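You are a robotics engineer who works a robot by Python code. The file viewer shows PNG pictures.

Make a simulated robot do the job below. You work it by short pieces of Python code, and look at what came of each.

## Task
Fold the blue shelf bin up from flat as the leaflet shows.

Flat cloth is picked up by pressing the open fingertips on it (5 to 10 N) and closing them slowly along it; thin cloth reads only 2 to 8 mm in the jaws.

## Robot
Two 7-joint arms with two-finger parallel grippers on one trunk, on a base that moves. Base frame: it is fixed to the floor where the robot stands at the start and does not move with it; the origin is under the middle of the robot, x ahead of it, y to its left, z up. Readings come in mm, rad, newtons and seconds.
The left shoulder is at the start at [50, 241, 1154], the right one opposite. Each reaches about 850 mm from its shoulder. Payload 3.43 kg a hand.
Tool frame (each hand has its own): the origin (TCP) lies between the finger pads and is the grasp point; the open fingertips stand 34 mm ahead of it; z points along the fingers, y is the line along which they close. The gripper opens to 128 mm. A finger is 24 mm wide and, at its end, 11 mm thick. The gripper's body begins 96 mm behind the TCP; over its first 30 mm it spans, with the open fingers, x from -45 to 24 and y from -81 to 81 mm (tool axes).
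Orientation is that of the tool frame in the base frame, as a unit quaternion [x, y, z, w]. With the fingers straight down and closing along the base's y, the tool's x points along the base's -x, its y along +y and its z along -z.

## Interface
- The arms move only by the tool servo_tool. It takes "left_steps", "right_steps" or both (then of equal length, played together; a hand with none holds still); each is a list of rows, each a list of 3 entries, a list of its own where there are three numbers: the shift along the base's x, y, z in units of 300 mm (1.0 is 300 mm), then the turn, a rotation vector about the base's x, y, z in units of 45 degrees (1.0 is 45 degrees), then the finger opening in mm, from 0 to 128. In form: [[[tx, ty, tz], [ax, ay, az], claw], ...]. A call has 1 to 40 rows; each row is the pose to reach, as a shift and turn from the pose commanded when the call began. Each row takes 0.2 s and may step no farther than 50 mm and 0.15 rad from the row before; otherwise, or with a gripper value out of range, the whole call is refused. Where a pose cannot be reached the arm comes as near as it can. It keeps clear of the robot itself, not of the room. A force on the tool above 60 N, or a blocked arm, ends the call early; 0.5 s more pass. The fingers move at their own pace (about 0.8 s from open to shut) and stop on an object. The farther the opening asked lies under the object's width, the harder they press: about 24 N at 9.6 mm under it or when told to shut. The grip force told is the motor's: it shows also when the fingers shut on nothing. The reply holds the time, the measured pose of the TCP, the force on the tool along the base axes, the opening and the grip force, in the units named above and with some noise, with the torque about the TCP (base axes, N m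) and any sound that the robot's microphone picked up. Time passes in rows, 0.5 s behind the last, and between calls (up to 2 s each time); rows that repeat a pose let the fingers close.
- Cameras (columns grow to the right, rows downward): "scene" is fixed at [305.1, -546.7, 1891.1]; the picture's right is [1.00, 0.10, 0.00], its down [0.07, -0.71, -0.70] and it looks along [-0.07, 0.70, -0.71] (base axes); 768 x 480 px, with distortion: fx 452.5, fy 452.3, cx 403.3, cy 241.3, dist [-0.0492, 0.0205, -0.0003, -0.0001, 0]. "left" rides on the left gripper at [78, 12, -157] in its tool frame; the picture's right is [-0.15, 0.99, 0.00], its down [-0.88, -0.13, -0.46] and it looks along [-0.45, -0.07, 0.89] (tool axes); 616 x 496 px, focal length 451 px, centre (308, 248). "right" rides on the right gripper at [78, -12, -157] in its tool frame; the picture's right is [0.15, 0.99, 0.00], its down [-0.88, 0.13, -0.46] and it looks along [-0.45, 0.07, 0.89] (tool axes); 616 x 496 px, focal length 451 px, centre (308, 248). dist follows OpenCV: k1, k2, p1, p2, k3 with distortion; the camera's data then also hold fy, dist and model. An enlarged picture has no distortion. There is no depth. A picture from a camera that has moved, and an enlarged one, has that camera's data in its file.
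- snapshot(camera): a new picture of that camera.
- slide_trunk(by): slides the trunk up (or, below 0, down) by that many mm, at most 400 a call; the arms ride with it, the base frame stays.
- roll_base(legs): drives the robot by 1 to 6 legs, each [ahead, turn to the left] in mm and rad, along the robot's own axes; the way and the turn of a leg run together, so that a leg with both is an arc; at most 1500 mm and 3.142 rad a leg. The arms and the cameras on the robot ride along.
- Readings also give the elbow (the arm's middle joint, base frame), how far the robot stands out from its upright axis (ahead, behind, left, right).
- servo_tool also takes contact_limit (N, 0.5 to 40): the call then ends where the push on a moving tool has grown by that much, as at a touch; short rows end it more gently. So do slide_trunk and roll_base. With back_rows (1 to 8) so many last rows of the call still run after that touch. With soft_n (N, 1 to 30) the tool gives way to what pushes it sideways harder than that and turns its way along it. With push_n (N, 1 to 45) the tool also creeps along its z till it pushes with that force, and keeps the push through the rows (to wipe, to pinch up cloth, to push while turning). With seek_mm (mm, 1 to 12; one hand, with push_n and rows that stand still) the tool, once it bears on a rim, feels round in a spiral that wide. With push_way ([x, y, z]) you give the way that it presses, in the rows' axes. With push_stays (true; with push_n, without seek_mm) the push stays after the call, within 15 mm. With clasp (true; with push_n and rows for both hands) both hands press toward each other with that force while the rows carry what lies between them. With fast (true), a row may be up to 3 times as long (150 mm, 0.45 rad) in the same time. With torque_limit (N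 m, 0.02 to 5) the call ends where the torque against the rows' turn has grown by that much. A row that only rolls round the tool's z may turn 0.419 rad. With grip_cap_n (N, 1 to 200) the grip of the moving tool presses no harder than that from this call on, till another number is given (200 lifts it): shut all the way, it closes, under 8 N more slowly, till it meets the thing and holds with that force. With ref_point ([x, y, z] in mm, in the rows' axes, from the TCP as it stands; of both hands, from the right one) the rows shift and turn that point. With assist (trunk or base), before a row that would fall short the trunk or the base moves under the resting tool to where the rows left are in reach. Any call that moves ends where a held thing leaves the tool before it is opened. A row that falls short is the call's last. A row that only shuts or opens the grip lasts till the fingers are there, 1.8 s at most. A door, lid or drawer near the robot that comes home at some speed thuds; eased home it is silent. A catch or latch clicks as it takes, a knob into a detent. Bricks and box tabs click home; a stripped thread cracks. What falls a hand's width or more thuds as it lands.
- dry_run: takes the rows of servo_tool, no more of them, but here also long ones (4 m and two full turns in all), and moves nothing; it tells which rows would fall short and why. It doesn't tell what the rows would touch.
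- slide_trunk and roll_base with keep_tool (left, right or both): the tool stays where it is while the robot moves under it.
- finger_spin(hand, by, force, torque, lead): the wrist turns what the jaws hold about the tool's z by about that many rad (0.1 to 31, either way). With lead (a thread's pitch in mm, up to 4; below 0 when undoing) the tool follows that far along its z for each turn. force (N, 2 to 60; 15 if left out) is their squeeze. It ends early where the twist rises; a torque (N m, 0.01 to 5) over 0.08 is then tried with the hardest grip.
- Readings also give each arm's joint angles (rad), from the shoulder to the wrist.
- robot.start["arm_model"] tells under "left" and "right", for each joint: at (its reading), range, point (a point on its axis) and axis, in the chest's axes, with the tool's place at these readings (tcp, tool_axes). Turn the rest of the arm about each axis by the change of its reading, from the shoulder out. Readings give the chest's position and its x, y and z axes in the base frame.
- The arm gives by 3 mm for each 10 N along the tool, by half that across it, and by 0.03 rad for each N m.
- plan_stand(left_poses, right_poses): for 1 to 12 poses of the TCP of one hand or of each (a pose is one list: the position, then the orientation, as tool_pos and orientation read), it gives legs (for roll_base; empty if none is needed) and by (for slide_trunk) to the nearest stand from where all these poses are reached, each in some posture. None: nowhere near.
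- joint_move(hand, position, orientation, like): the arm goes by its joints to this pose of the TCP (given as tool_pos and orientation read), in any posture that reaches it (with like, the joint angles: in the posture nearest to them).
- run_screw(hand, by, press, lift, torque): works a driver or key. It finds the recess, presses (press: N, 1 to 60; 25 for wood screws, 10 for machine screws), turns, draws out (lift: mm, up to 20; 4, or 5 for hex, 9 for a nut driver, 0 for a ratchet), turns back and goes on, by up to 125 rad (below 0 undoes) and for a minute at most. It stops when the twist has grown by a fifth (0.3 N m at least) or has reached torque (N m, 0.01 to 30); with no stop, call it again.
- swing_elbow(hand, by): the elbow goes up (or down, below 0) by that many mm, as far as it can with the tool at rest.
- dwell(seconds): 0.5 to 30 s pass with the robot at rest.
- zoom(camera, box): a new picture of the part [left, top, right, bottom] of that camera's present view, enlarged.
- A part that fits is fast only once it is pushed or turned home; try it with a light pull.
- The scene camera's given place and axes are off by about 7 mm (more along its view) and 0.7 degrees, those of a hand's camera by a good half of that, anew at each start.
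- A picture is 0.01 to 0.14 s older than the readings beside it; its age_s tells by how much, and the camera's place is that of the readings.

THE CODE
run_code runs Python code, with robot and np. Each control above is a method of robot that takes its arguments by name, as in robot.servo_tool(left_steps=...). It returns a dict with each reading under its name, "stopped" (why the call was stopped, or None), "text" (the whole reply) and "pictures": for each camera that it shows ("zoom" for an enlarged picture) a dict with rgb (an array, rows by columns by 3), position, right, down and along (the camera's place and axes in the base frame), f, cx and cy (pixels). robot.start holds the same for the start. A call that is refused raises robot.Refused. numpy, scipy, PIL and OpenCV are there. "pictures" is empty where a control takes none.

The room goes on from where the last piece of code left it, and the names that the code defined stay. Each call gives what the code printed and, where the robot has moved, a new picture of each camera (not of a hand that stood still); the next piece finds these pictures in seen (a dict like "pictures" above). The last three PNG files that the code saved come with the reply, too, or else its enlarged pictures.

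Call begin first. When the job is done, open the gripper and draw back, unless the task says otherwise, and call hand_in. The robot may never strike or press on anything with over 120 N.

Request:
begin()

```text
The code runs in /workdir/runs/start0.
time_s: 0.0
left_tool_pos: [408.2, 406.8, 1038.3]
left_orientation: [-0.001, 1.0, 0.0, 0.001]
left_force: [0.9, 0.6, -0.4]
left_ft_torque: [0.02, 0.02, 0.0]
left_opening: 128.0
left_grip_force: 0.0
left_joint angles: [-0.407, 2.042, 0.492, 1.792, 2.0, -1.515, 0.419]
left_elbow: [126.1, 516.2, 1284.8]
right_tool_pos: [369.9, -40.3, 1101.5]
right_orientation: [0.0, 1.0, 0.001, 0.0]
right_force: [0.0, -1.1, -0.8]
right_ft_torque: [0.0, 0.03, 0.01]
right_opening: 128.0
right_grip_force: 0.0
right_joint angles: [1.714, 0.281, -1.129, 1.758, -1.326, 2.011, -1.58]
right_elbow: [350.2, -312.5, 1204.3]
trunk travel left (down, up): [-325.0, 76.0]
robot x, y, heading: [-0.9, 4.0, -0.001]
stands out: [452.0, 280.0, 584.0, 372.0]
chest position: [0.2, 0.6, 1153.1]
chest axes: [[1.0, 0.0, 0.0], [0.0, 1.0, 0.0], [0.0, 0.0, 1.0]]
at 0 s; pictures: scene, right, left
```

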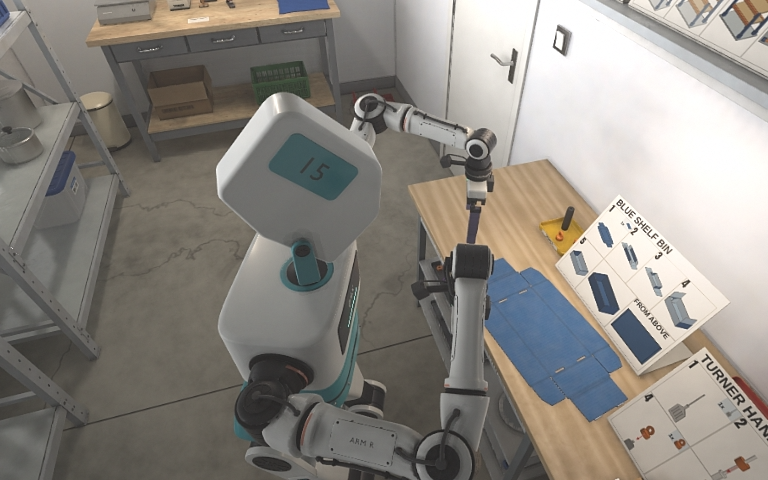

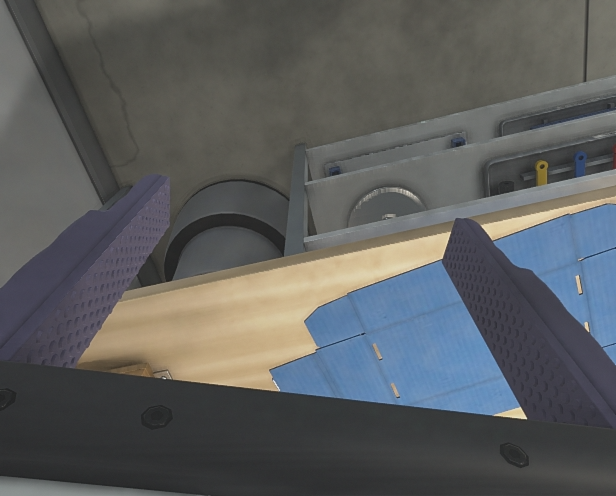

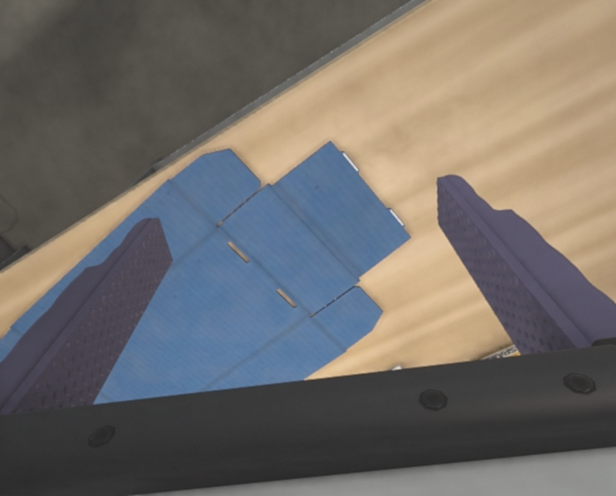

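```python
from PIL import Image
print(robot.start.keys())
print(robot.start['arm_model'])
for k,v in robot.start['pictures'].items():
    print(k,{a:b for a,b in v.items() if a!='rgb'})
r=robot.zoom(camera='scene',box=[545,190,735,380])
Image.fromarray(r['pictures']['zoom']['rgb']).save('a.png')
r=robot.zoom(camera='scene',box=[470,240,660,430])
Image.fromarray(r['pictures']['zoom']['rgb']).save('b.png')
print(r['text'])
```

```text
dict_keys(['stopped', 'text', 'time_s', 'left_tool_pos', 'left_orientation', 'left_force', 'left_ft_torque', 'left_opening', 'left_grip_force', 'left_joint angles', 'left_elbow', 'right_tool_pos', 'right_orientation', 'right_force', 'right_ft_torque', 'right_opening', 'right_grip_force', 'right_joint angles', 'right_elbow', 'trunk travel left (down, up)', 'robot x, y, heading', 'stands out', 'chest position', 'chest axes', 'pictures', 'arm_model'])
{'left': {'at': [-0.40631, 2.04238, 0.49183, 1.79228, 1.99997, -1.51477, 0.4187], 'range': [[-1.15192, 2.96706], [-0.40143, 2.56563], [-2.56563, 2.56563], [0.03491, 2.51327], [-2.86234, 2.86234], [-2.00713, 2.00713], [-3.00197, 3.00197]], 'point': [[50.0, 176.8, 0.0], [50.0, 241.2, 0.0], [66.7, 324.0, 38.8], [125.2, 513.0, 130.1], [220.6, 490.6, 133.2], [406.8, 407.9, 122.1], [406.8, 407.9, 67.1]], 'axis': [[0.0, -1.0, 0.0], [0.9186, 0.0, -0.3952], [-0.1795, -0.8908, -0.4174], [0.1234, 0.4005, -0.9079], [-0.9127, 0.405, 0.0546], [-0.4056, -0.914, 0.0], [-0.0013, 0.0006, 1.0]], 'slides': [False, False, False, False, False, False, False], 'tcp': [407.1, 407.8, -113.9], 'tool_axes': [[-1.0, -0.0011, -0.0013], [-0.0011, 1.0, -0.0006], [0.0013, -0.0006, -1.0]]}, 'right': {'at': [1.71322, 0.28135, -1.1294, 1.75702, -1.32628, 2.00992, -1.57987], 'range': [[-1.15192, 2.96706], [-0.40143, 2.56563], [-2.56563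, 2.56563], [0.03491, 2.51327], [-2.86234, 2.86234], [-2.00713, 2.00713], [-3.00197, 3.00197]], 'point': [[50.0, -176.7, 0.0], [50.0, -241.1, 0.0], [138.4, -267.0, 12.7], [348.5, -309.9, 51.5], [368.7, -225.2, 96.7], [370.5, -40.6, 183.5], [370.5, -40.6, 128.5]], 'axis': [[0.0, -1.0, 0.0], [0.142, 0.0, -0.9899], [0.9509, -0.2777, 0.1364], [-0.2458, -0.4104, 0.8781], [0.0085, 0.905, 0.4254], [-1.0, 0.0093, 0.0], [0.0, 0.0002, -1.0]], 'slides': [False, False, False, False, False, False, False], 'tcp': [370.5, -40.6, -52.5], 'tool_axes': [[-1.0, 0.0002, 0.0], [0.0002, 1.0, 0.0002], [0.0, 0.0002, -1.0]]}}
scene {'position': array([ 305.1, -546.7, 1891.1]), 'right': array([0.9952, 0.0975, 0.    ]), 'down': array([ 0.0696, -0.7104, -0.7003]), 'along': array([-0.0683,  0.697 , -0.7138]), 'f': 452.5, 'cx': 403.3, 'cy': 241.3, 'fy': 452.3, 'dist': array([-0.0492,  0.0205, -0.0003, -0.0001,  0.    ]), 'model': 'radial', 'age_s': 0.14}
right {'position': array([ 293.2,  -51.2, 1257.7]), 'right': array([-1.461e-01,  9.893e-01, -8.000e-04]), 'down': array([0.88  , 0.1302, 0.4569]), 'along': array([ 0.4521,  0.0661, -0.8895]), 'f': 450.9, 'cx': 308.0, 'cy': 248.0, 'age_s': 0.131}
left {'position': array([ 328.4,  420. , 1194.6]), 'right': array([ 1.445e-01,  9.895e-01, -9.000e-04]), 'down': array([ 0.8812, -0.1283,  0.4549]), 'along': array([ 0.4501, -0.0665, -0.8905]), 'f': 450.9, 'cx': 308.0, 'cy': 248.0, 'age_s': 0.136}
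2.47 times; it has an f, cx and cy of its own
at 0 s; pictures: a.png, b.png
```

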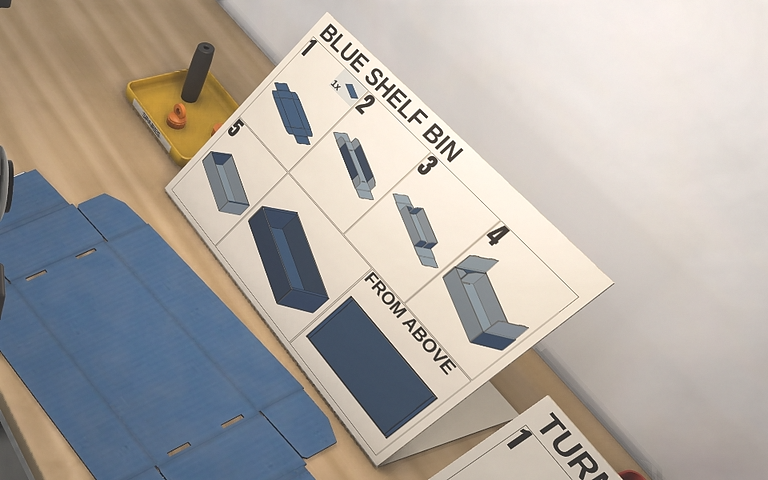

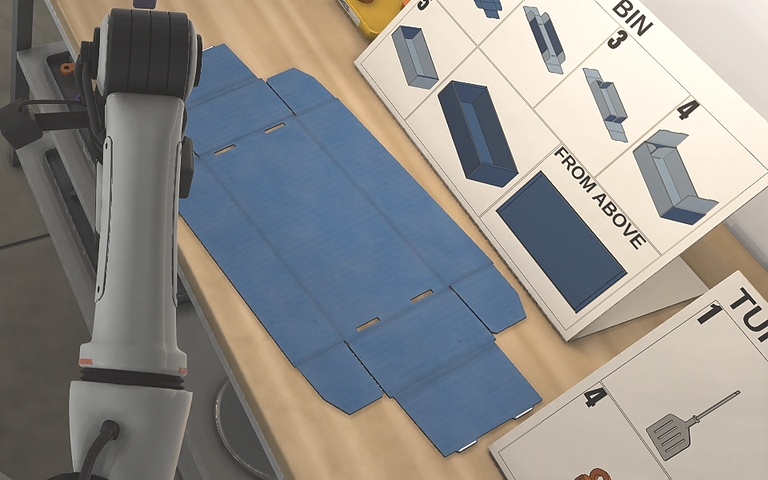

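```python
def zoomsave(cam,box,name):
    r=robot.zoom(camera=cam,box=box)
    Image.fromarray(r['pictures']['zoom']['rgb']).save(name)
    return r['pictures']['zoom']
zoomsave('scene',[560,205,660,285],'a.png')
zoomsave('scene',[625,255,715,340],'b.png')
zoomsave('scene',[560,240,670,370],'c.png')
```

```text
at 0 s; pictures: a.png, b.png, c.png
```

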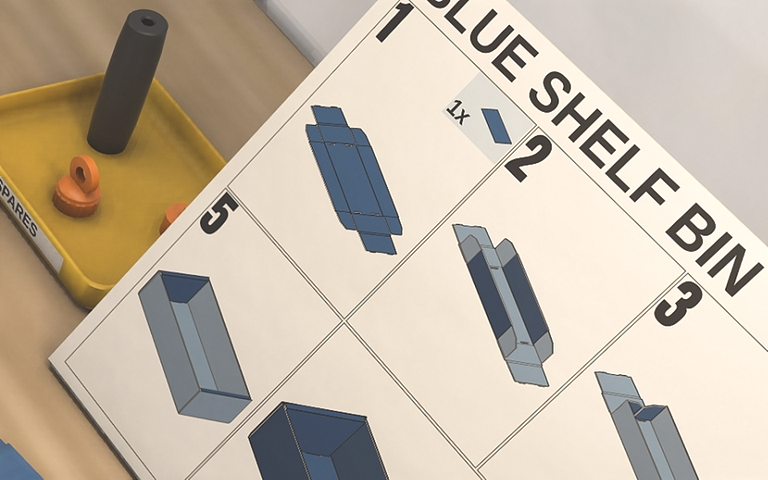

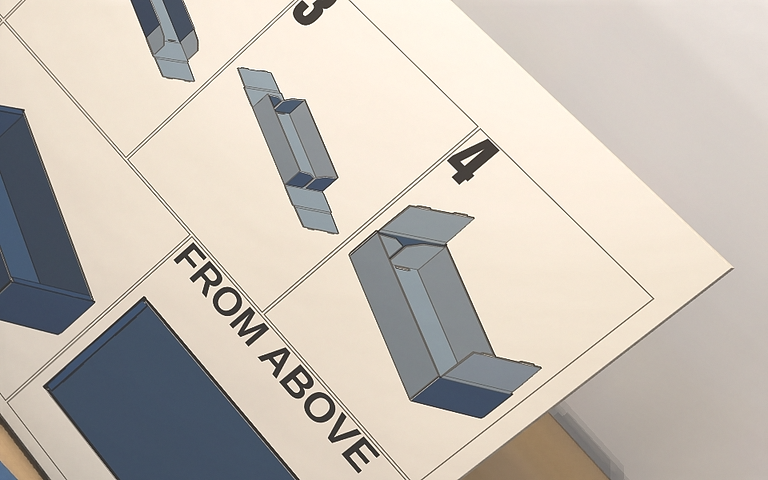

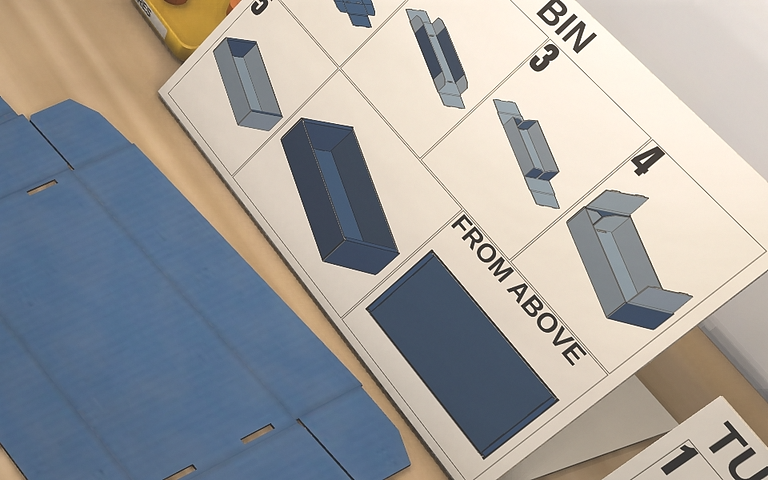

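```python
import cv2
from scipy.spatial.transform import Rotation as Rot
np.set_printoptions(precision=3,suppress=True,linewidth=160)
def ray(p,u,v):
    if 'dist' in p and p.get('dist') is not None:
        K=np.array([[p['f'],0,p['cx']],[0,p.get('fy',p['f']),p['cy']],[0,0,1]])
        x,y=cv2.undistortPoints(np.array([[[u,v]]],float),K,np.array(p['dist']))[0,0]
    else:
        x,y=(u-p['cx'])/p['f'],(v-p['cy'])/p['f']
    d=x*np.array(p['right'])+y*np.array(p['down'])+np.array(p['along'])
    return np.array(p['position'],float),d/np.linalg.norm(d)
def onz(p,u,v,z):
    o,d=ray(p,u,v); return o+d*(z-o[2])/d[2]
def tri(obs):
    A=np.zeros((3,3));b=np.zeros(3);rs=[]
    for p,u,v in obs:
        o,d=ray(p,u,v);M=np.eye(3)-np.outer(d,d);A+=M;b+=M@o;rs.append((o,M))
    X=np.linalg.solve(A,b)
    return X,[round(float(np.linalg.norm(M@(X-o))),1) for o,M in rs]
def proj(p,X):
    X=np.atleast_2d(np.array(X,float))-np.array(p['position'])
    c=np.stack([X@np.array(p['right']),X@np.array(p['down']),X@np.array(p['along'])],1)
    x,y=c[:,0]/c[:,2],c[:,1]/c[:,2]
    if p.get('dist') is not None:
        k1,k2,p1,p2,k3=p['dist'];r2=x*x+y*y;s=1+k1*r2+k2*r2*r2+k3*r2**3
        x,y=x*s+2*p1*x*y+p2*(r2+2*x*x),y*s+p1*(r2+2*y*y)+2*p2*x*y
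    return np.stack([x*p['f']+p['cx'],y*p.get('fy',p['f'])+p['cy']],1)
S0=robot.start['pictures']
zs=zoomsave('scene',[470,240,660,430],'b.png')
zl=zoomsave('left',[190,120,430,360],'a.png')
zr=zoomsave('right',[260,190,616,430],'c.png')
print({a:b for a,b in zs.items() if a!='rgb'})
```

```text
{'position': array([ 305.1, -546.7, 1891.1]), 'right': array([0.995, 0.098, 0.   ]), 'down': array([ 0.07, -0.71, -0.7 ]), 'along': array([-0.068,  0.697, -0.714]), 'f': 1119.1, 'cx': -22.7, 'cy': 3.1, 'age_s': 0.14}
at 0 s; pictures: b.png, a.png, c.png
```

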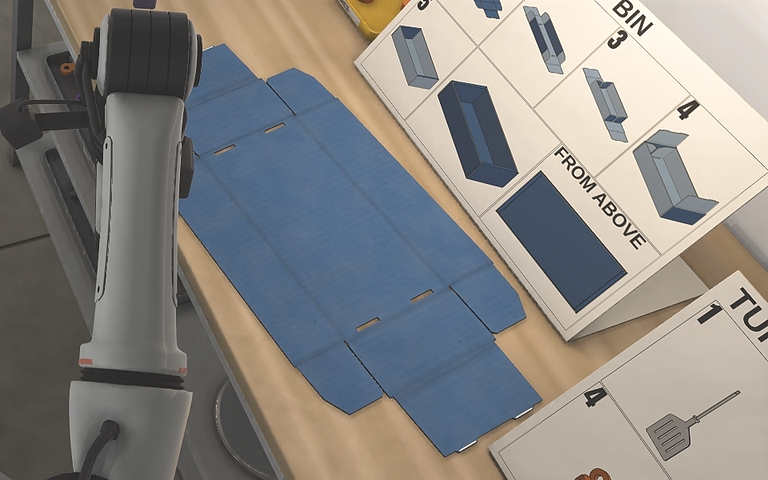

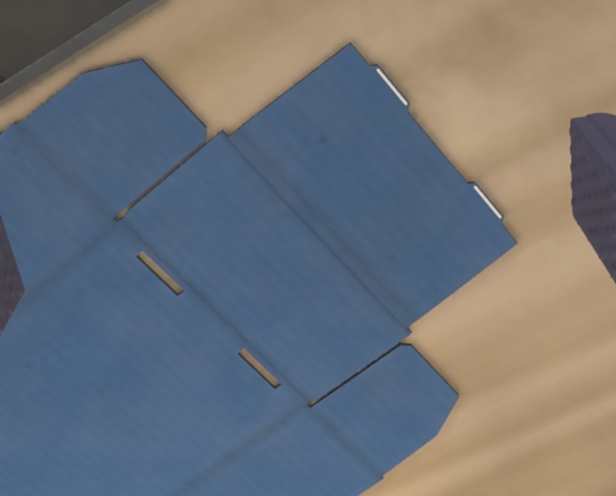

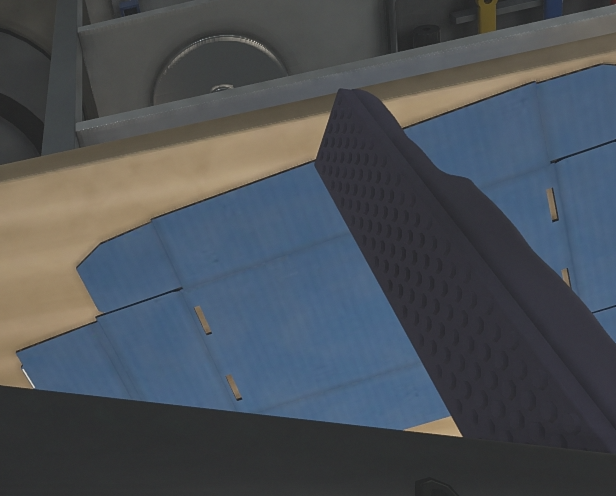

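```python
# slots: left end near, left end far, right end near, right end far
print(tri([(zs,225,150),(zl,160,273),(zr,552,204)]))
print(tri([(zs,275,127.5),(zl,259,368)]))
print(tri([(zs,369,323),(zr,203,320)]))
print(tri([(zs,422,295),(zr,234.5,387)]))
print(tri([(zl,118,218),(zr,553,162)]))
print(tri([(zs,345,341),(zr,181,289)]))
```

```text
(array([530.115, 316.953, 784.635]), [5.1, 1.0, 4.7])
(array([592.523, 356.541, 782.004]), [1.5, 1.5])
(array([669.263,  94.529, 787.253]), [3.3, 3.3])
(array([731.184, 133.471, 789.39 ]), [3.3, 3.3])
(array([498.918, 304.881, 787.436]), [2.1, 2.1])
(array([641.166,  70.952, 788.098]), [4.2, 4.2])
at 0 s; pictures: none, as the robot has not moved
```

```python
Z=786
for n,(p,u,v) in dict(
 Lb1=(zl,118,218),Lb2=(zl,312,403),Lw1=(zl,224,131),Lw2=(zl,410,330),Lf1=(zl,351,43),Lf2=(zl,517,241),
 Le1a=(zl,207,135),Le1b=(zl,142,59),Le1c=(zl,82,72),Le1d=(zl,17,123),Le2a=(zl,408,343),Le2b=(zl,459,395),Le2c=(zl,438,436),Le2d=(zl,384,477),
 Rb1=(zs,345,341),Rb2=(zs,449,287),Rw1=(zs,387,398),Rw2=(zs,495,340),Rf1=(zs,445,457),Rf2=(zs,542,401),Re1b=(zs,351,414),Re1d=(zs,296,367),Re2d=(zs,494,263),Re2b=(zs,526,318),
 sLb2=(zs,297,115),sLe2d=(zs,339,97),
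 leaf1=(zs,355,63),leaf2=(zs,568,341),leaf3=(zs,703,289),turn=(zs,490,447),tedge1=(zs,180,281),tedge2=(zs,290,479)).items():
    print(n,onz(p,u,v,Z))
s=S0['scene']
for n,(u,v) in dict(tc1=(409,185),tc2=(547,159),te=(551,479),tray1=(540,223),tray2=(560,254),).items(): print(n,onz(s,u,v,Z))
print(onz(S0['left'],0,270,Z),onz(S0['left'],425,3,Z),onz(S0['right'],125,300,Z),onz(S0['right'],616,190,Z))
```

```text
Lb1 [497.25  304.758 786.   ]
Lb2 [617.553 381.782 786.   ]
Lw1 [461.576 363.146 786.   ]
Lw2 [579.899 437.679 786.   ]
Lf1 [429.839 425.734 786.   ]
Lf2 [537.154 493.838 786.   ]
Le1a [462.342 355.057 786.   ]
Le1b [423.532 333.332 786.   ]
Le1c [425.392 305.575 786.   ]
Le1d [444.166 270.206 786.   ]
Le2a [587.518 435.935 786.   ]
Le2b [623.664 459.645 786.   ]
Le2c [648.98  446.479 786.   ]
Le2d [672.943 414.444 786.   ]
Rb1 [639.175  67.855 786.   ]
Rb2 [762.326 144.877 786.   ]
Rw1 [673.806   7.639 786.   ]
Rw2 [798.757  84.649 786.   ]
Rf1 [721.35  -48.755 786.   ]
Rf2 [831.514  19.872 786.   ]
Re1b [634.698 -13.208 786.   ]
Re1d [584.154  32.852 786.   ]
Re2d [818.738 180.881 786.   ]
Re2b [838.005 114.412 786.   ]
sLb2 [619.453 375.11  786.   ]
sLe2d [675.862 410.128 786.   ]
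leaf1 [704.181 471.024 786.   ]
leaf2 [876.034  91.06  786.   ]
leaf3 [1041.459  169.73   786.   ]
turn [767.883 -34.168 786.   ]
tedge1 [465.993 123.368 786.   ]
tedge2 [566.601 -85.54  786.   ]
tc1 [191.476 840.844 786.   ]
tc2 [ 752.357 1072.839  786.   ]
te [ 609.051 -191.636  786.   ]
tray1 [677.383 671.401 786.   ]
tray2 [727.379 524.157 786.   ]
[514.12   67.449 786.   ] [331.556 513.35  786.   ] [ 638.809 -231.875  786.   ] [412.071 309.29  786.   ]
at 0 s; pictures: none, as the robot has not moved
```

```python
from scipy.spatial.transform import Slerp
LAST=dict(robot.start)
CMD={}; OPEN={'left':128.,'right':128.}
def meas(h,r=None):
    r=r or LAST
    return np.array(r[h+'_tool_pos'],float),Rot.from_quat(r[h+'_orientation'])
def sync(h=None):
    for k in ([h] if h else ['left','right']): CMD[k]=meas(k)
sync()
def upd(r):
    LAST.update({k:v for k,v in r.items() if k!='pictures'}); return r
def interp(p0,R0,g0,wps,step,astep):
    out=[]
    for (p,R,g) in wps:
        p=p0 if p is None else np.array(p,float); R=R0 if R is None else R; g=g0 if g is None else g
        ang=(R*R0.inv()).magnitude()
        n=max(1,int(np.ceil(max(np.linalg.norm(p-p0)/step,ang/astep)-1e-6)))
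        rv=(R*R0.inv()).as_rotvec()
        for i in range(1,n+1):
            t=i/n; out.append((p0+(p-p0)*t,Rot.from_rotvec(rv*t)*R0,g))
        p0,R0,g0=p,R,g
    return out
def torows(h,poses):
    p0,R0=CMD[h]
    return [[((p-p0)/300).tolist(),((R*R0.inv()).as_rotvec()/(np.pi/4)).tolist(),float(np.clip(g,0,128))] for p,R,g in poses]
def play(left=None,right=None,quiet=False,**kw):
    P={h:list(v) for h,v in (('left',left),('right',right)) if v}
    n=max(len(v) for v in P.values())
    for v in P.values(): v+= [v[-1]]*(n-len(v))
    for i in range(0,n,40):
        a={h+'_steps':torows(h,v[i:i+40]) for h,v in P.items()}
        r=upd(robot.servo_tool(**a,**kw))
        for h,v in P.items():
            p,R,g=v[i:i+40][-1]
            if r['stopped']: sync(h)
            else: CMD[h]=(np.array(p,float),R)
            OPEN[h]=g
        extra=[l for l in r['text'].split('\n') if not any(l.startswith(k) for k in ('time_s','left_','right_','trunk travel','robot x','stands out','chest '))]
        if extra and not quiet: print('  >>',' | '.join(extra))
        if r['stopped']:
            if not quiet: print('STOPPED',r['stopped'])
            break
    return r
def move(left=None,right=None,step=30,astep=0.12,**kw):
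    a={}
    for h,w in (('left',left),('right',right)):
        if w: a[h]=interp(*CMD[h],OPEN[h],w,step,astep)
    return play(**a,**kw)
def dry(left=None,right=None):
    a={}
    for h,w in (('left',left),('right',right)):
        if w: a[h+'_steps']=torows(h,interp(*CMD[h],OPEN[h],w,1e4,10))
    r=robot.dry_run(**a); return r['text']
DOWN=Rot.from_quat([0,1,0,0])
def Rz(d): return Rot.from_euler('z',d,degrees=True)
def Ry(d): return Rot.from_euler('y',d,degrees=True)
def Rx(d): return Rot.from_euler('x',d,degrees=True)
r=move(right=[([330,-120,1101],Ry(20)*DOWN,None)])
print(r['text'])
```

```text
  >> right joints allow a turn about the tool's z of: [5.411, -1.222]
time_s: 1.1
left_tool_pos: [408.2, 406.9, 1038.2]
left_orientation: [-0.001, 1.0, 0.0, 0.001]
left_force: [-0.5, -1.2, 0.3]
left_ft_torque: [-0.01, 0.0, 0.01]
left_opening: 128.0
left_grip_force: 0.1
left_joint angles: [-0.41, 2.04, 0.489, 1.796, 1.997, -1.51, 0.421]
left_elbow: [126.0, 515.0, 1286.0]
right_tool_pos: [329.8, -120.2, 1100.4]
right_orientation: [0.0, 0.985, 0.002, -0.173]
right_force: [0.7, -0.6, -0.4]
right_ft_torque: [-0.01, 0.02, -0.01]
right_opening: 128.0
right_grip_force: 0.0
right_joint angles: [1.831, 0.562, -1.354, 1.784, -0.909, 1.937, -1.737]
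right_elbow: [312.6, -388.8, 1231.9]
right joints allow a turn about the tool's z of: [5.411, -1.222]
trunk travel left (down, up): [-325.0, 76.0]
robot x, y, heading: [-0.9, 4.0, -0.001]
stands out: [458.0, 280.0, 584.0, 453.0]
chest position: [-0.6, 0.6, 1156.1]
chest axes: [[1.0, 0.0, -0.0001], [0.0, 1.0, -0.0001], [0.0001, 0.0001, 1.0]]
at 1 s; pictures: scene, right
```

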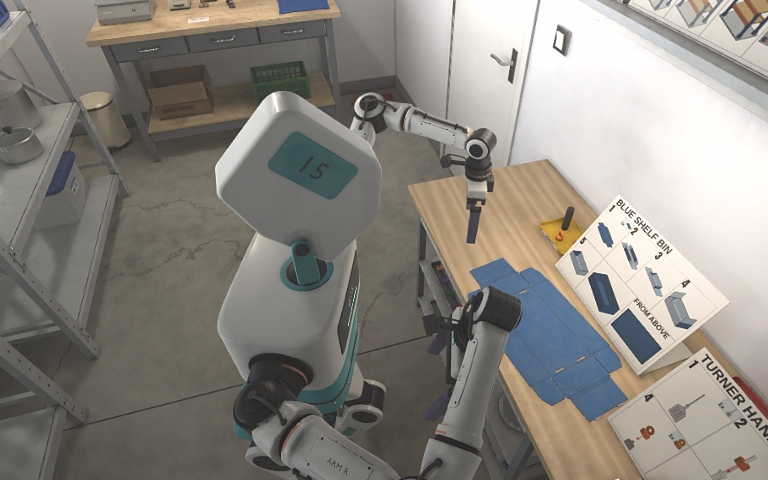

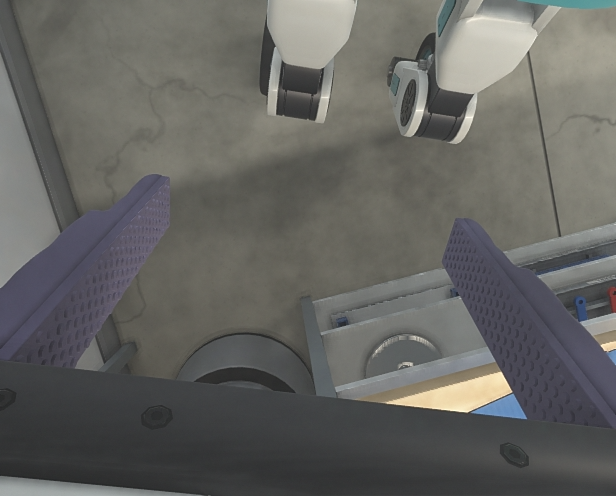

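```python
print(tri([(seen['scene'],385,398),(seen['right'],437,141)]))
zoomsave('scene',[300,330,480,480],'a.png')
for z in (0,200,400,600): print(z,onz(seen['right'],305,297,z),onz(seen['right'],616,225,z),onz(seen['right'],297,121,z),onz(seen['right'],437,141,z))
print(tri([(S0['right'],299,145),(seen['right'],305,297)]))
```

```text
(array([172.099, 159.413, 371.21 ]), [1.2, 1.2])
0 [607.646 -29.161   0.   ] [278.034 850.918   0.   ] [ 119.918 -118.984    0.   ] [116.66  278.024   0.   ]
200 [561.09  -45.185 200.   ] [283.19 696.82 200.  ] [ 149.881 -120.916  200.   ] [147.134 213.806 200.   ]
400 [514.534 -61.209 400.   ] [288.347 542.723 400.   ] [ 179.843 -122.848  400.   ] [177.608 149.588 400.   ]
600 [467.979 -77.234 600.   ] [293.503 388.625 600.   ] [ 209.806 -124.781  600.   ] [208.081  85.371 600.   ]
(array([599.295, -31.993,  48.458]), [3.0, 3.0])
at 1 s; pictures: a.png
```

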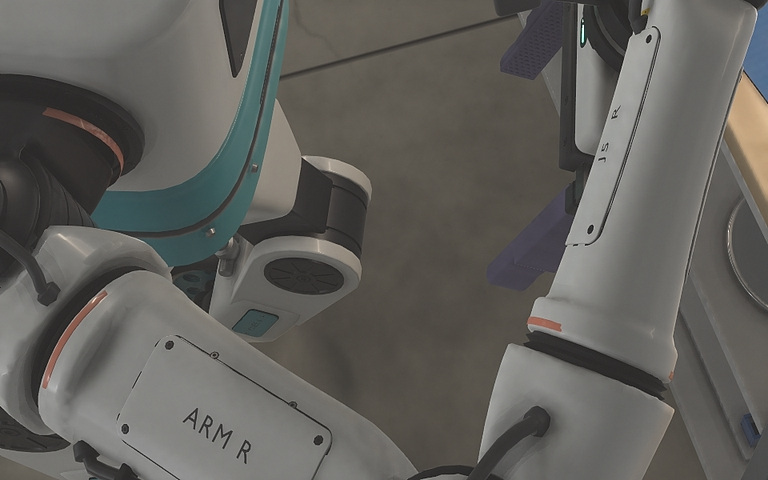

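```python
r=upd(robot.roll_base(legs=[[0,-0.09],[228,0],[0,0.631]])); sync()
print(r['text'])
```

```text
time_s: 5.3
left_tool_pos: [359.8, 540.4, 1040.1]
left_orientation: [-0.271, 0.963, 0.0, 0.002]
left_force: [-0.3, -0.4, -0.4]
left_ft_torque: [0.0, 0.0, 0.05]
left_opening: 128.0
left_grip_force: 0.0
left_joint angles: [-0.408, 2.04, 0.489, 1.798, 1.997, -1.51, 0.421]
left_elbow: [64.4, 486.0, 1285.7]
right_tool_pos: [566.8, 49.6, 1101.4]
right_orientation: [-0.266, 0.948, -0.047, -0.166]
right_force: [0.0, 0.2, 0.4]
right_ft_torque: [0.01, -0.01, -0.03]
right_opening: 128.0
right_grip_force: 0.0
right_joint angles: [1.829, 0.56, -1.353, 1.782, -0.911, 1.941, -1.733]
right_elbow: [692.4, -189.8, 1228.8]
trunk travel left (down, up): [-327.0, 74.0]
robot x, y, heading: [225.4, -19.1, 0.546]
stands out: [458.0, 280.0, 584.0, 453.0]
chest position: [225.3, -19.8, 1156.7]
chest axes: [[0.8544, 0.5196, 0.0], [-0.5196, 0.8544, -0.0001], [-0.0001, 0.0001, 1.0]]
at 5 s; pictures: scene, right, left
```

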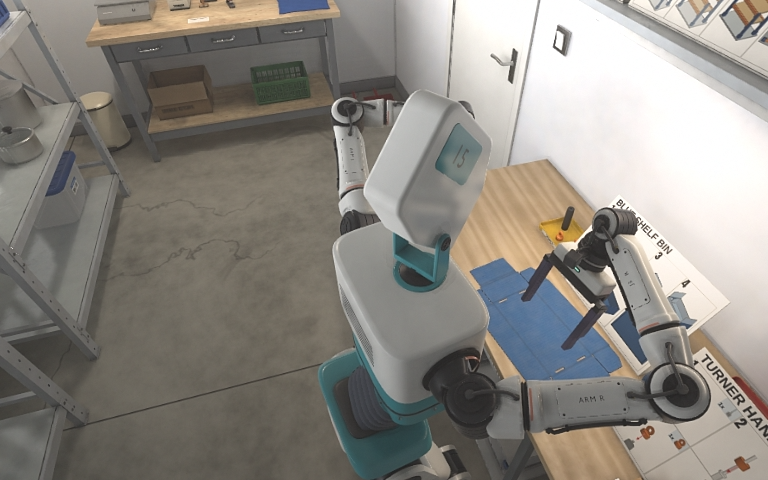

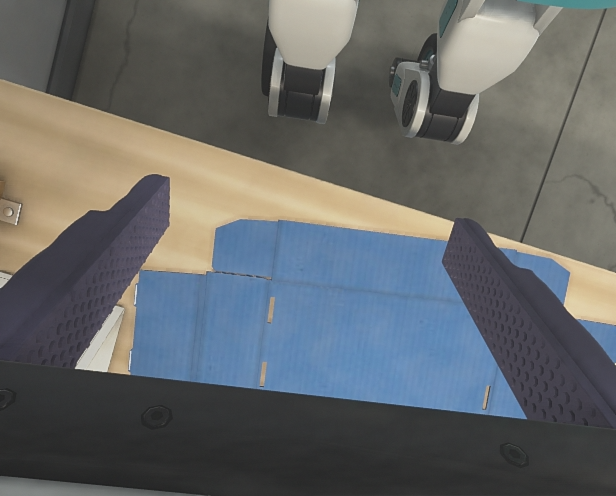

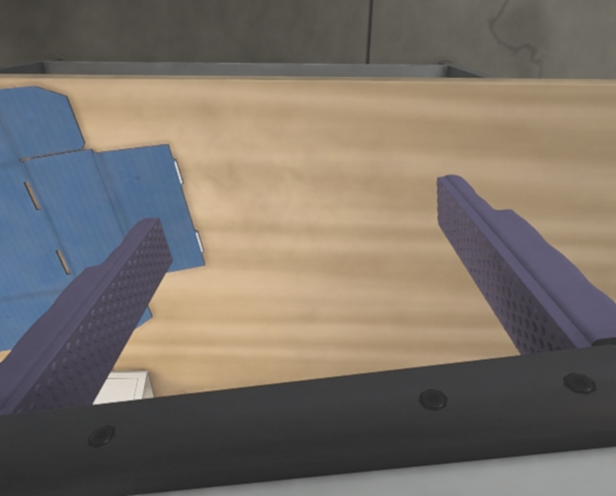

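```python
WO=np.array([629.,225.,785.]); WR=Rz(31.3)
def W(x,y=None,z=None):
    v=np.array(x if y is None else [x,y,z],float); return WO+WR.apply(v)
def toW(p): return WR.inv().apply(np.array(p,float)-WO)
def WD(yaw=0,pitch=0,roll=0):
    # tool down; yaw about vertical, then pitch about W y (+: fingers point toward robot), roll about W x (+: fingers point to left)
    return WR*Rx(roll)*Ry(pitch)*Rz(yaw)*DOWN
def st():
    for h in ('left','right'):
        p,R=meas(h)
        print(h,'W',np.round(toW(p),1),'cmd',np.round(toW(CMD[h][0]),1),'z',np.round(WR.inv().apply(R.as_matrix()[:,2]),2),'F',np.round(WR.inv().apply(LAST[h+'_force']),1),'T',np.round(WR.inv().apply(LAST[h+'_ft_torque']),2),'open',LAST[h+'_opening'],LAST[h+'_grip_force'],'elb',np.round(toW(LAST[h+'_elbow'])))
print(dry(left=[(W(-60,150,200),WD(0,10),None)],right=[(W(-60,-150,200),WD(0,10),None)]))
r=move(left=[(W(-60,150,200),WD(0,10),None)],right=[(W(-60,-150,200),WD(0,10),None)])
st(); print(LAST['left_joint angles'],LAST['right_joint angles'])
```

```text
every row is in reach
  >> left joints allow a turn about the tool's z of: [4.014, -1.92] | right joints allow a turn about the tool's z of: [5.411, -1.047]
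left W [-61.2 149.7 200.9] cmd [-60. 150. 200.] z [-0.18  0.   -0.98] F [ 0.7  0.5 -0.8] T [-0.02 -0.03  0.  ] open 128.0 0.1 elb [-180.  398.  489.]
right W [ -59.4 -152.1  198.9] cmd [ -60. -150.  200.] z [-0.18 -0.   -0.98] F [ 0.8 -0.5  0.6] T [-0.01  0.02  0.  ] open 128.0 0.1 elb [-169. -410.  416.]
[-1.077, 2.564, 1.126, 1.759, 2.107, -1.445, 1.019] [1.749, 0.648, -1.607, 1.761, -1.258, 1.693, -2.018]
at 8 s; pictures: scene, right, left
```

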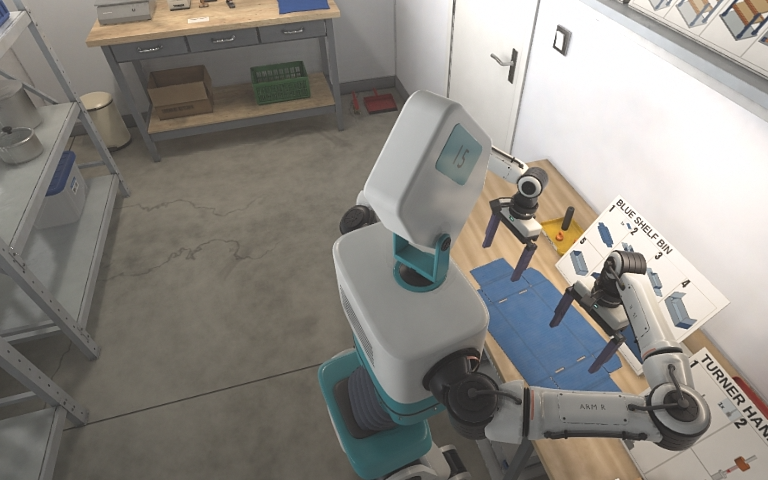

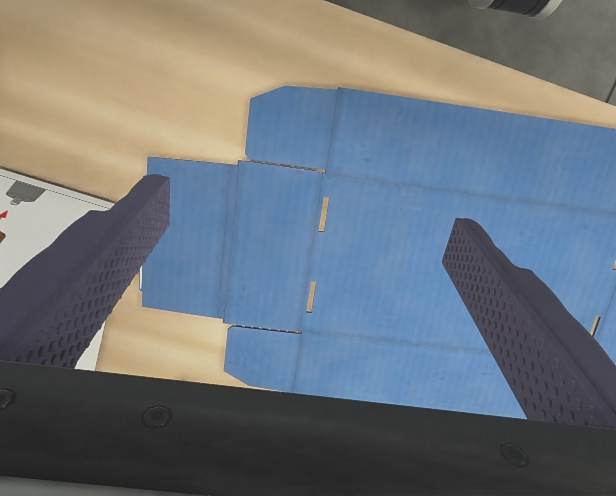

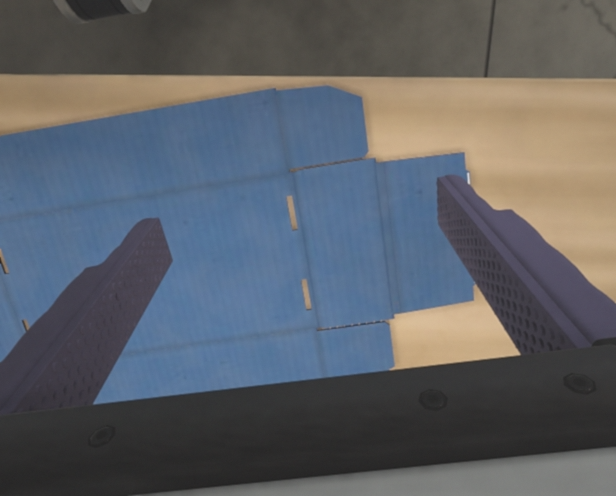

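```python
from PIL import ImageDraw
def ortho(p,z,xr=(-200,200),yr=(-320,320),s=2.0,grid=20,name=None):
    # image: up = +x (away), left = +y
    H=int((xr[1]-xr[0])*s);Wd=int((yr[1]-yr[0])*s)
    xx=xr[1]-(np.arange(H)+.5)/s; yy=yr[1]-(np.arange(Wd)+.5)/s
    X,Y=np.meshgrid(xx,yy,indexing='ij')
    P=WO+WR.apply(np.stack([X.ravel(),Y.ravel(),np.full(X.size,z)],1))
    uv=proj(p,P).reshape(H,Wd,2).astype(np.float32)
    im=cv2.remap(np.ascontiguousarray(p['rgb']),uv[...,0]-0.5,uv[...,1]-0.5,cv2.INTER_CUBIC)
    im=Image.fromarray(im);d=ImageDraw.Draw(im,'RGBA')
    if grid:
        for x in range(int(np.ceil(xr[0]/grid))*grid,int(xr[1])+1,grid):
            v=(xr[1]-x)*s; d.line([(0,v),(Wd,v)],fill=(255,255,0,50 if x%100 else 120)); d.text((2,v),str(x),fill=(255,0,0,255))
        for y in range(int(np.ceil(yr[0]/grid))*grid,int(yr[1])+1,grid):
            u=(yr[1]-y)*s; d.line([(u,0),(u,H)],fill=(255,255,0,50 if y%100 else 120)); d.text((u,2),str(y),fill=(255,0,0,255))
    if name: im.save(name)
    return im
P1=dict(seen)
ortho(seen['left'],2,yr=(-40,320),xr=(-200,160),s=2.5,name='a.png');ortho(seen['right'],2,yr=(-320,40),xr=(-200,160),s=2.5,name='b.png')
for a,b in (((292,213),(615,258)),((306,294),(596,328))): print(tri([(seen['left'],*a),(seen['right'],*b)]))
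```

```text
(array([536.233, 320.148, 784.986]), [3.3, 3.3])
(array([593.613, 356.853, 791.002]), [0.2, 0.2])
at 8 s; pictures: a.png, b.png
```

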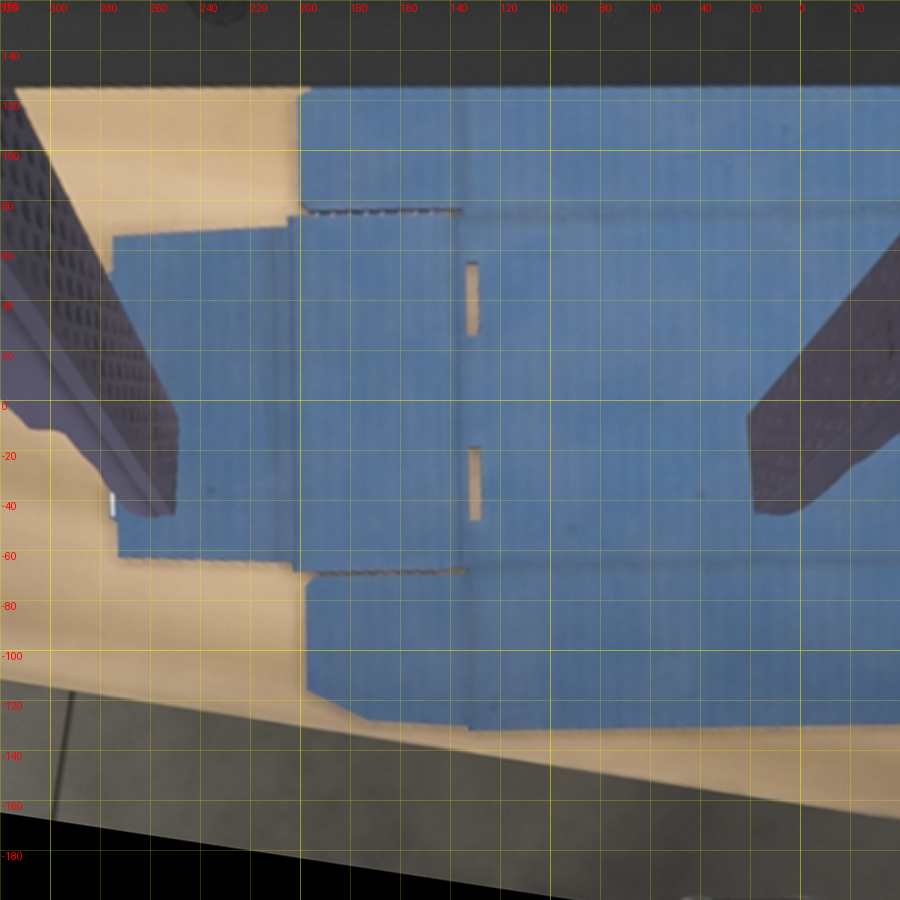

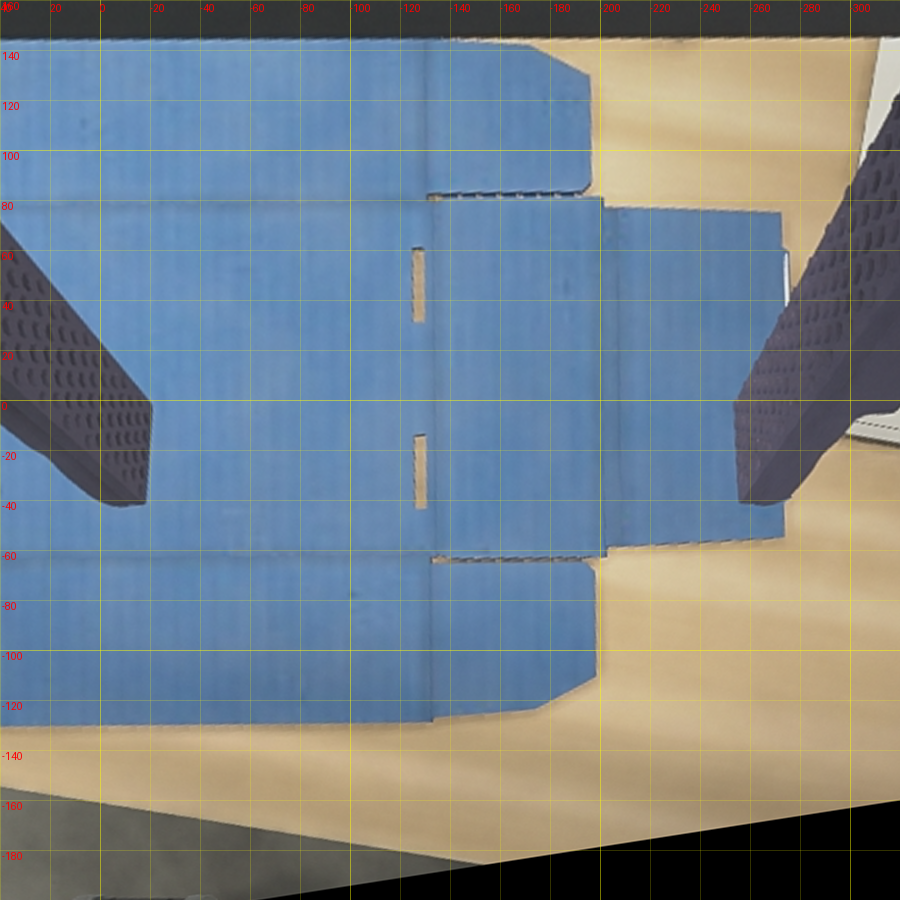

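```python
WO=W(6.5,1,0); WR=Rz(32.2)
r=move(left=[(W(-60,300,300),WD(0,0),None)],right=[(W(-60,-200,260),WD(0,0),None)])
print(LAST['left_joint angles'],LAST['right_joint angles'])
r=upd(robot.joint_move(hand='left',position=W(-60,300,300).tolist(),orientation=WD().as_quat().tolist(),like=[1.75,0.65,-1.6,1.76,-1.26,1.69,-1.6]));sync()
print(r['text'])
```

```text
>> left joints allow a turn about the tool's z of: [3.84, -2.443] | right joints allow a turn about the tool's z of: [5.411, -0.873]
[-0.756, 2.162, 1.061, 1.831, 2.033, -1.656, 0.77] [1.862, 0.813, -1.536, 1.859, -1.302, 1.751, -2.086]
time_s: 16.1
left_tool_pos: [423.8, 450.9, 1085.3]
left_orientation: [-0.277, 0.961, -0.002, 0.001]
left_force: [-0.5, -1.1, 0.7]
left_ft_torque: [0.0, 0.01, 0.01]
left_opening: 128.0
left_grip_force: 0.0
left_joint angles: [1.95, 1.037, -1.513, 1.824, -1.274, 1.887, -2.286]
left_elbow: [144.7, 517.9, 1220.1]
right_tool_pos: [693.2, 26.0, 1045.0]
right_orientation: [-0.28, 0.96, -0.002, -0.001]
right_force: [-0.4, -0.2, -0.9]
right_ft_torque: [0.03, 0.0, -0.03]
right_opening: 128.0
right_grip_force: 0.0
right_joint angles: [1.869, 0.813, -1.543, 1.859, -1.299, 1.749, -2.087]
right_elbow: [686.8, -267.0, 1223.0]
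trunk travel left (down, up): [-327.0, 74.0]
robot x, y, heading: [225.4, -19.1, 0.546]
stands out: [471.0, 280.0, 561.0, 514.0]
chest position: [224.9, -20.0, 1155.4]
chest axes: [[0.8542, 0.5199, -0.0001], [-0.5199, 0.8542, 0.0], [0.0001, 0.0001, 1.0]]
at 16 s; pictures: scene, right, left
```

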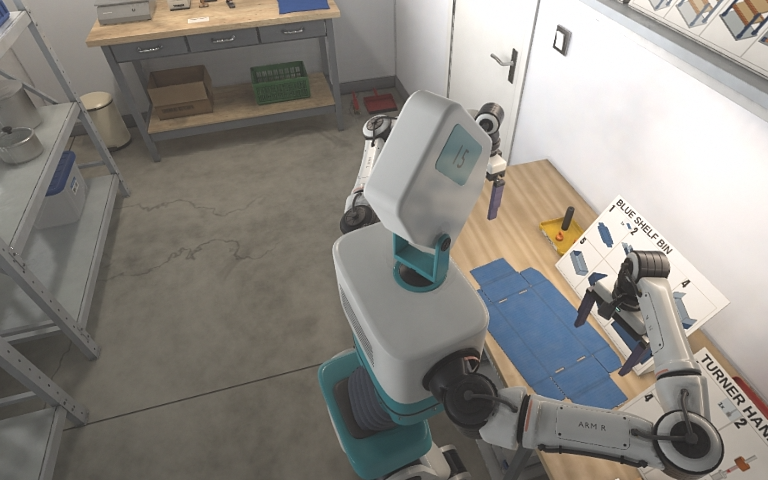

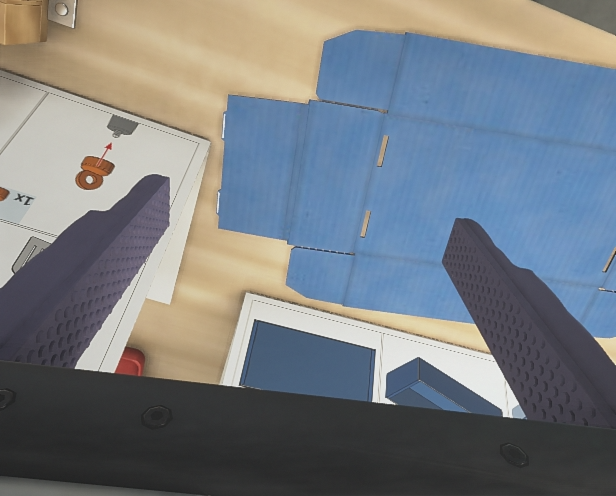

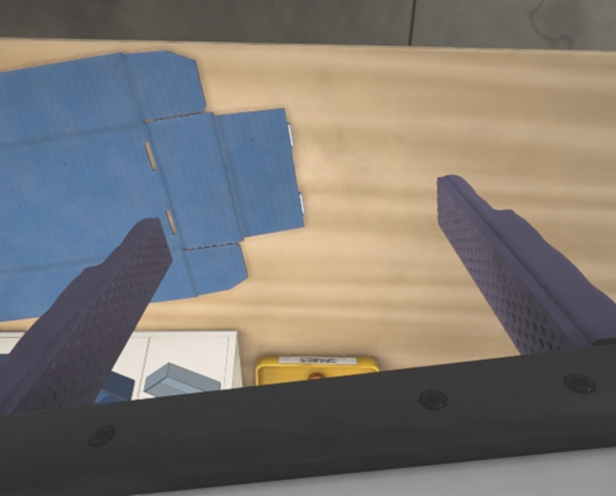

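```python
w=[(W(-60,300,200),WD(-90,0,-25),None),(W(-50,290,75),WD(-90,0,-55),None)]
print(dry(left=w))
```

```text
left hand would fall short: row 1, 2 (row 1: joint 7 at its end (1 is at the shoulder); short by 56.0 mm and 0.89 rad; another posture of the arm reaches the last pose; with assist the robot looks for a place from which the rows are in reach)
at 16 s; pictures: scene
```

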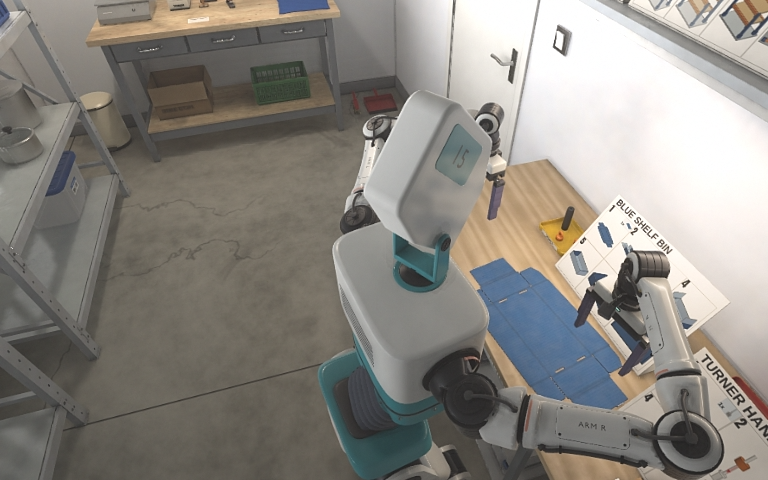

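```python
AM=robot.start['arm_model']
def fk(h,q,chest=None):
    m=AM[h]; R=np.eye(3); t=np.zeros(3); pts=[]
    for i in range(7):
        a=np.array(m['axis'][i]);a=a/np.linalg.norm(a);p=np.array(m['point'][i])
        pts.append(R@p+t)
        Ri=Rot.from_rotvec(a*(q[i]-m['at'][i])).as_matrix()
        t=R@(p-Ri@p)+t; R=R@Ri
    P=R@np.array(m['tcp'])+t; T=R@np.array(m['tool_axes']).T
    C=np.array(LAST['chest axes']).T; c=np.array(LAST['chest position']) if chest is None else chest
    return C@P+c,Rot.from_matrix(C@T),[C@x+c for x in pts]
for h in ('left','right'):
    p,R,pts=fk(h,LAST[h+'_joint angles']); print(p,meas(h)[0],(R*meas(h)[1].inv()).magnitude(),pts[3],LAST[h+'_elbow'])
r=upd(robot.joint_move(hand='left',position=W(-60,300,300).tolist(),orientation=WD().as_quat().tolist(),like=[1.95,1.04,-1.51,1.82,1.87,-1.887,0.855]));sync()
print(LAST['left_joint angles'])
print(dry(left=w))
```

```text
[ 424.172  451.347 1084.464] [ 423.8  450.9 1085.3] 0.0020916768274226055 [ 147.2    515.513 1221.158] [144.7, 517.9, 1220.1]
[ 693.044   26.382 1043.829] [ 693.2   26.  1045. ] 0.002970056841174411 [ 688.524 -267.625 1222.808] [686.8, -267.0, 1223.0]
[1.911, 1.035, -1.463, 1.826, 1.854, -1.909, 0.869]
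every row is in reach
at 23 s; pictures: scene
```

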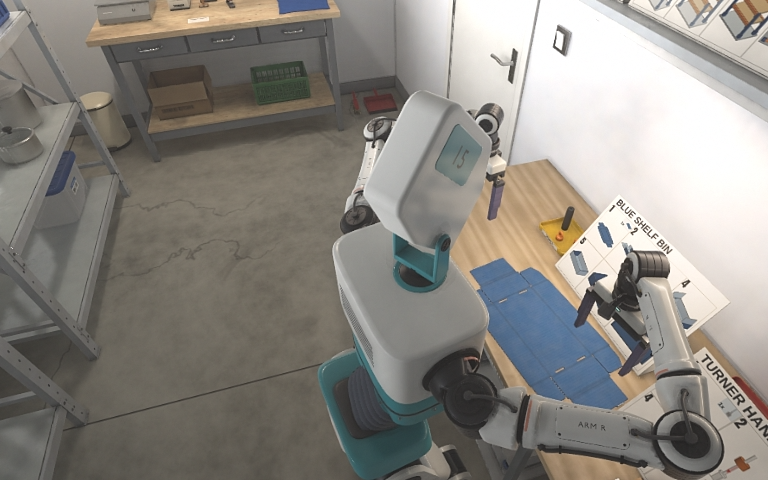

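```python
r=move(left=w); st()
z1=zoomsave('left',[150,180,470,370],'a.png')
```

```text
>> left joints allow a turn about the tool's z of: [1.222, -4.887]
left W [-47.8 287.6  75.5] cmd [-50. 290.  75.] z [-0.   -0.82 -0.57] F [ 0.3 -0.3 -0.9] T [ 0.   -0.04  0.04] open 128.0 0.1 elb [-322.  536.  321.]
right W [ -59.4 -203.3  261.3] cmd [ -58.7 -203.7  260.2] z [-0. -0. -1.] F [-0.2 -0.6  0.5] T [ 0.01 -0.06  0.02] open 128.0 0.1 elb [-220. -447.  438.]
at 27 s; pictures: scene, left, a.png
```

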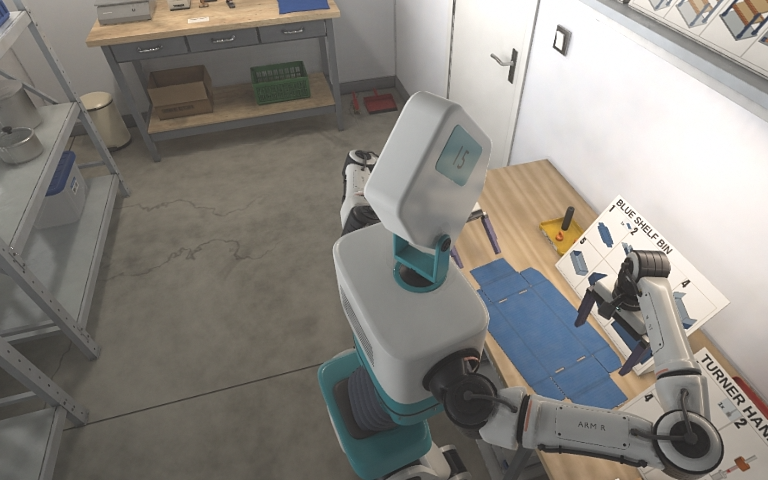

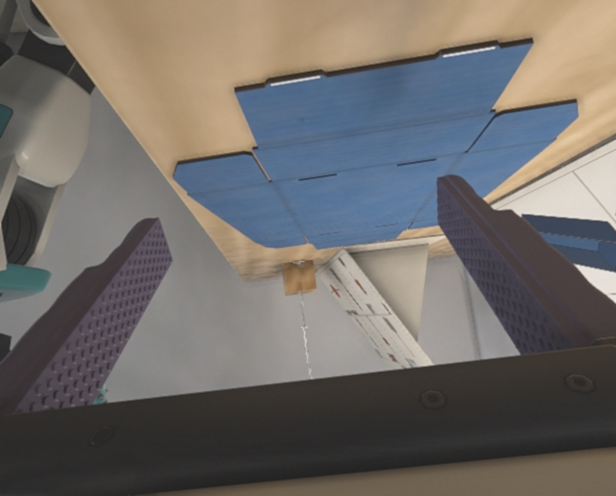

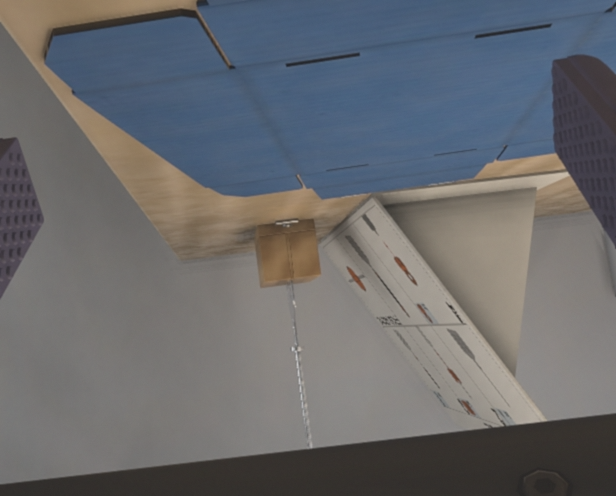

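```python
def zoomrot(cam,box,name):
    z=robot.zoom(camera=cam,box=box)['pictures']['zoom']
    Image.fromarray(z['rgb']).rotate(180).save(name); return z
z1=zoomrot('left',[165,120,285,220],'a.png')
z2=zoomrot('left',[470,70,590,170],'b.png')
z3=zoomrot('left',[220,30,340,130],'c.png')
```

```text
at 27 s; pictures: a.png, b.png, c.png
```

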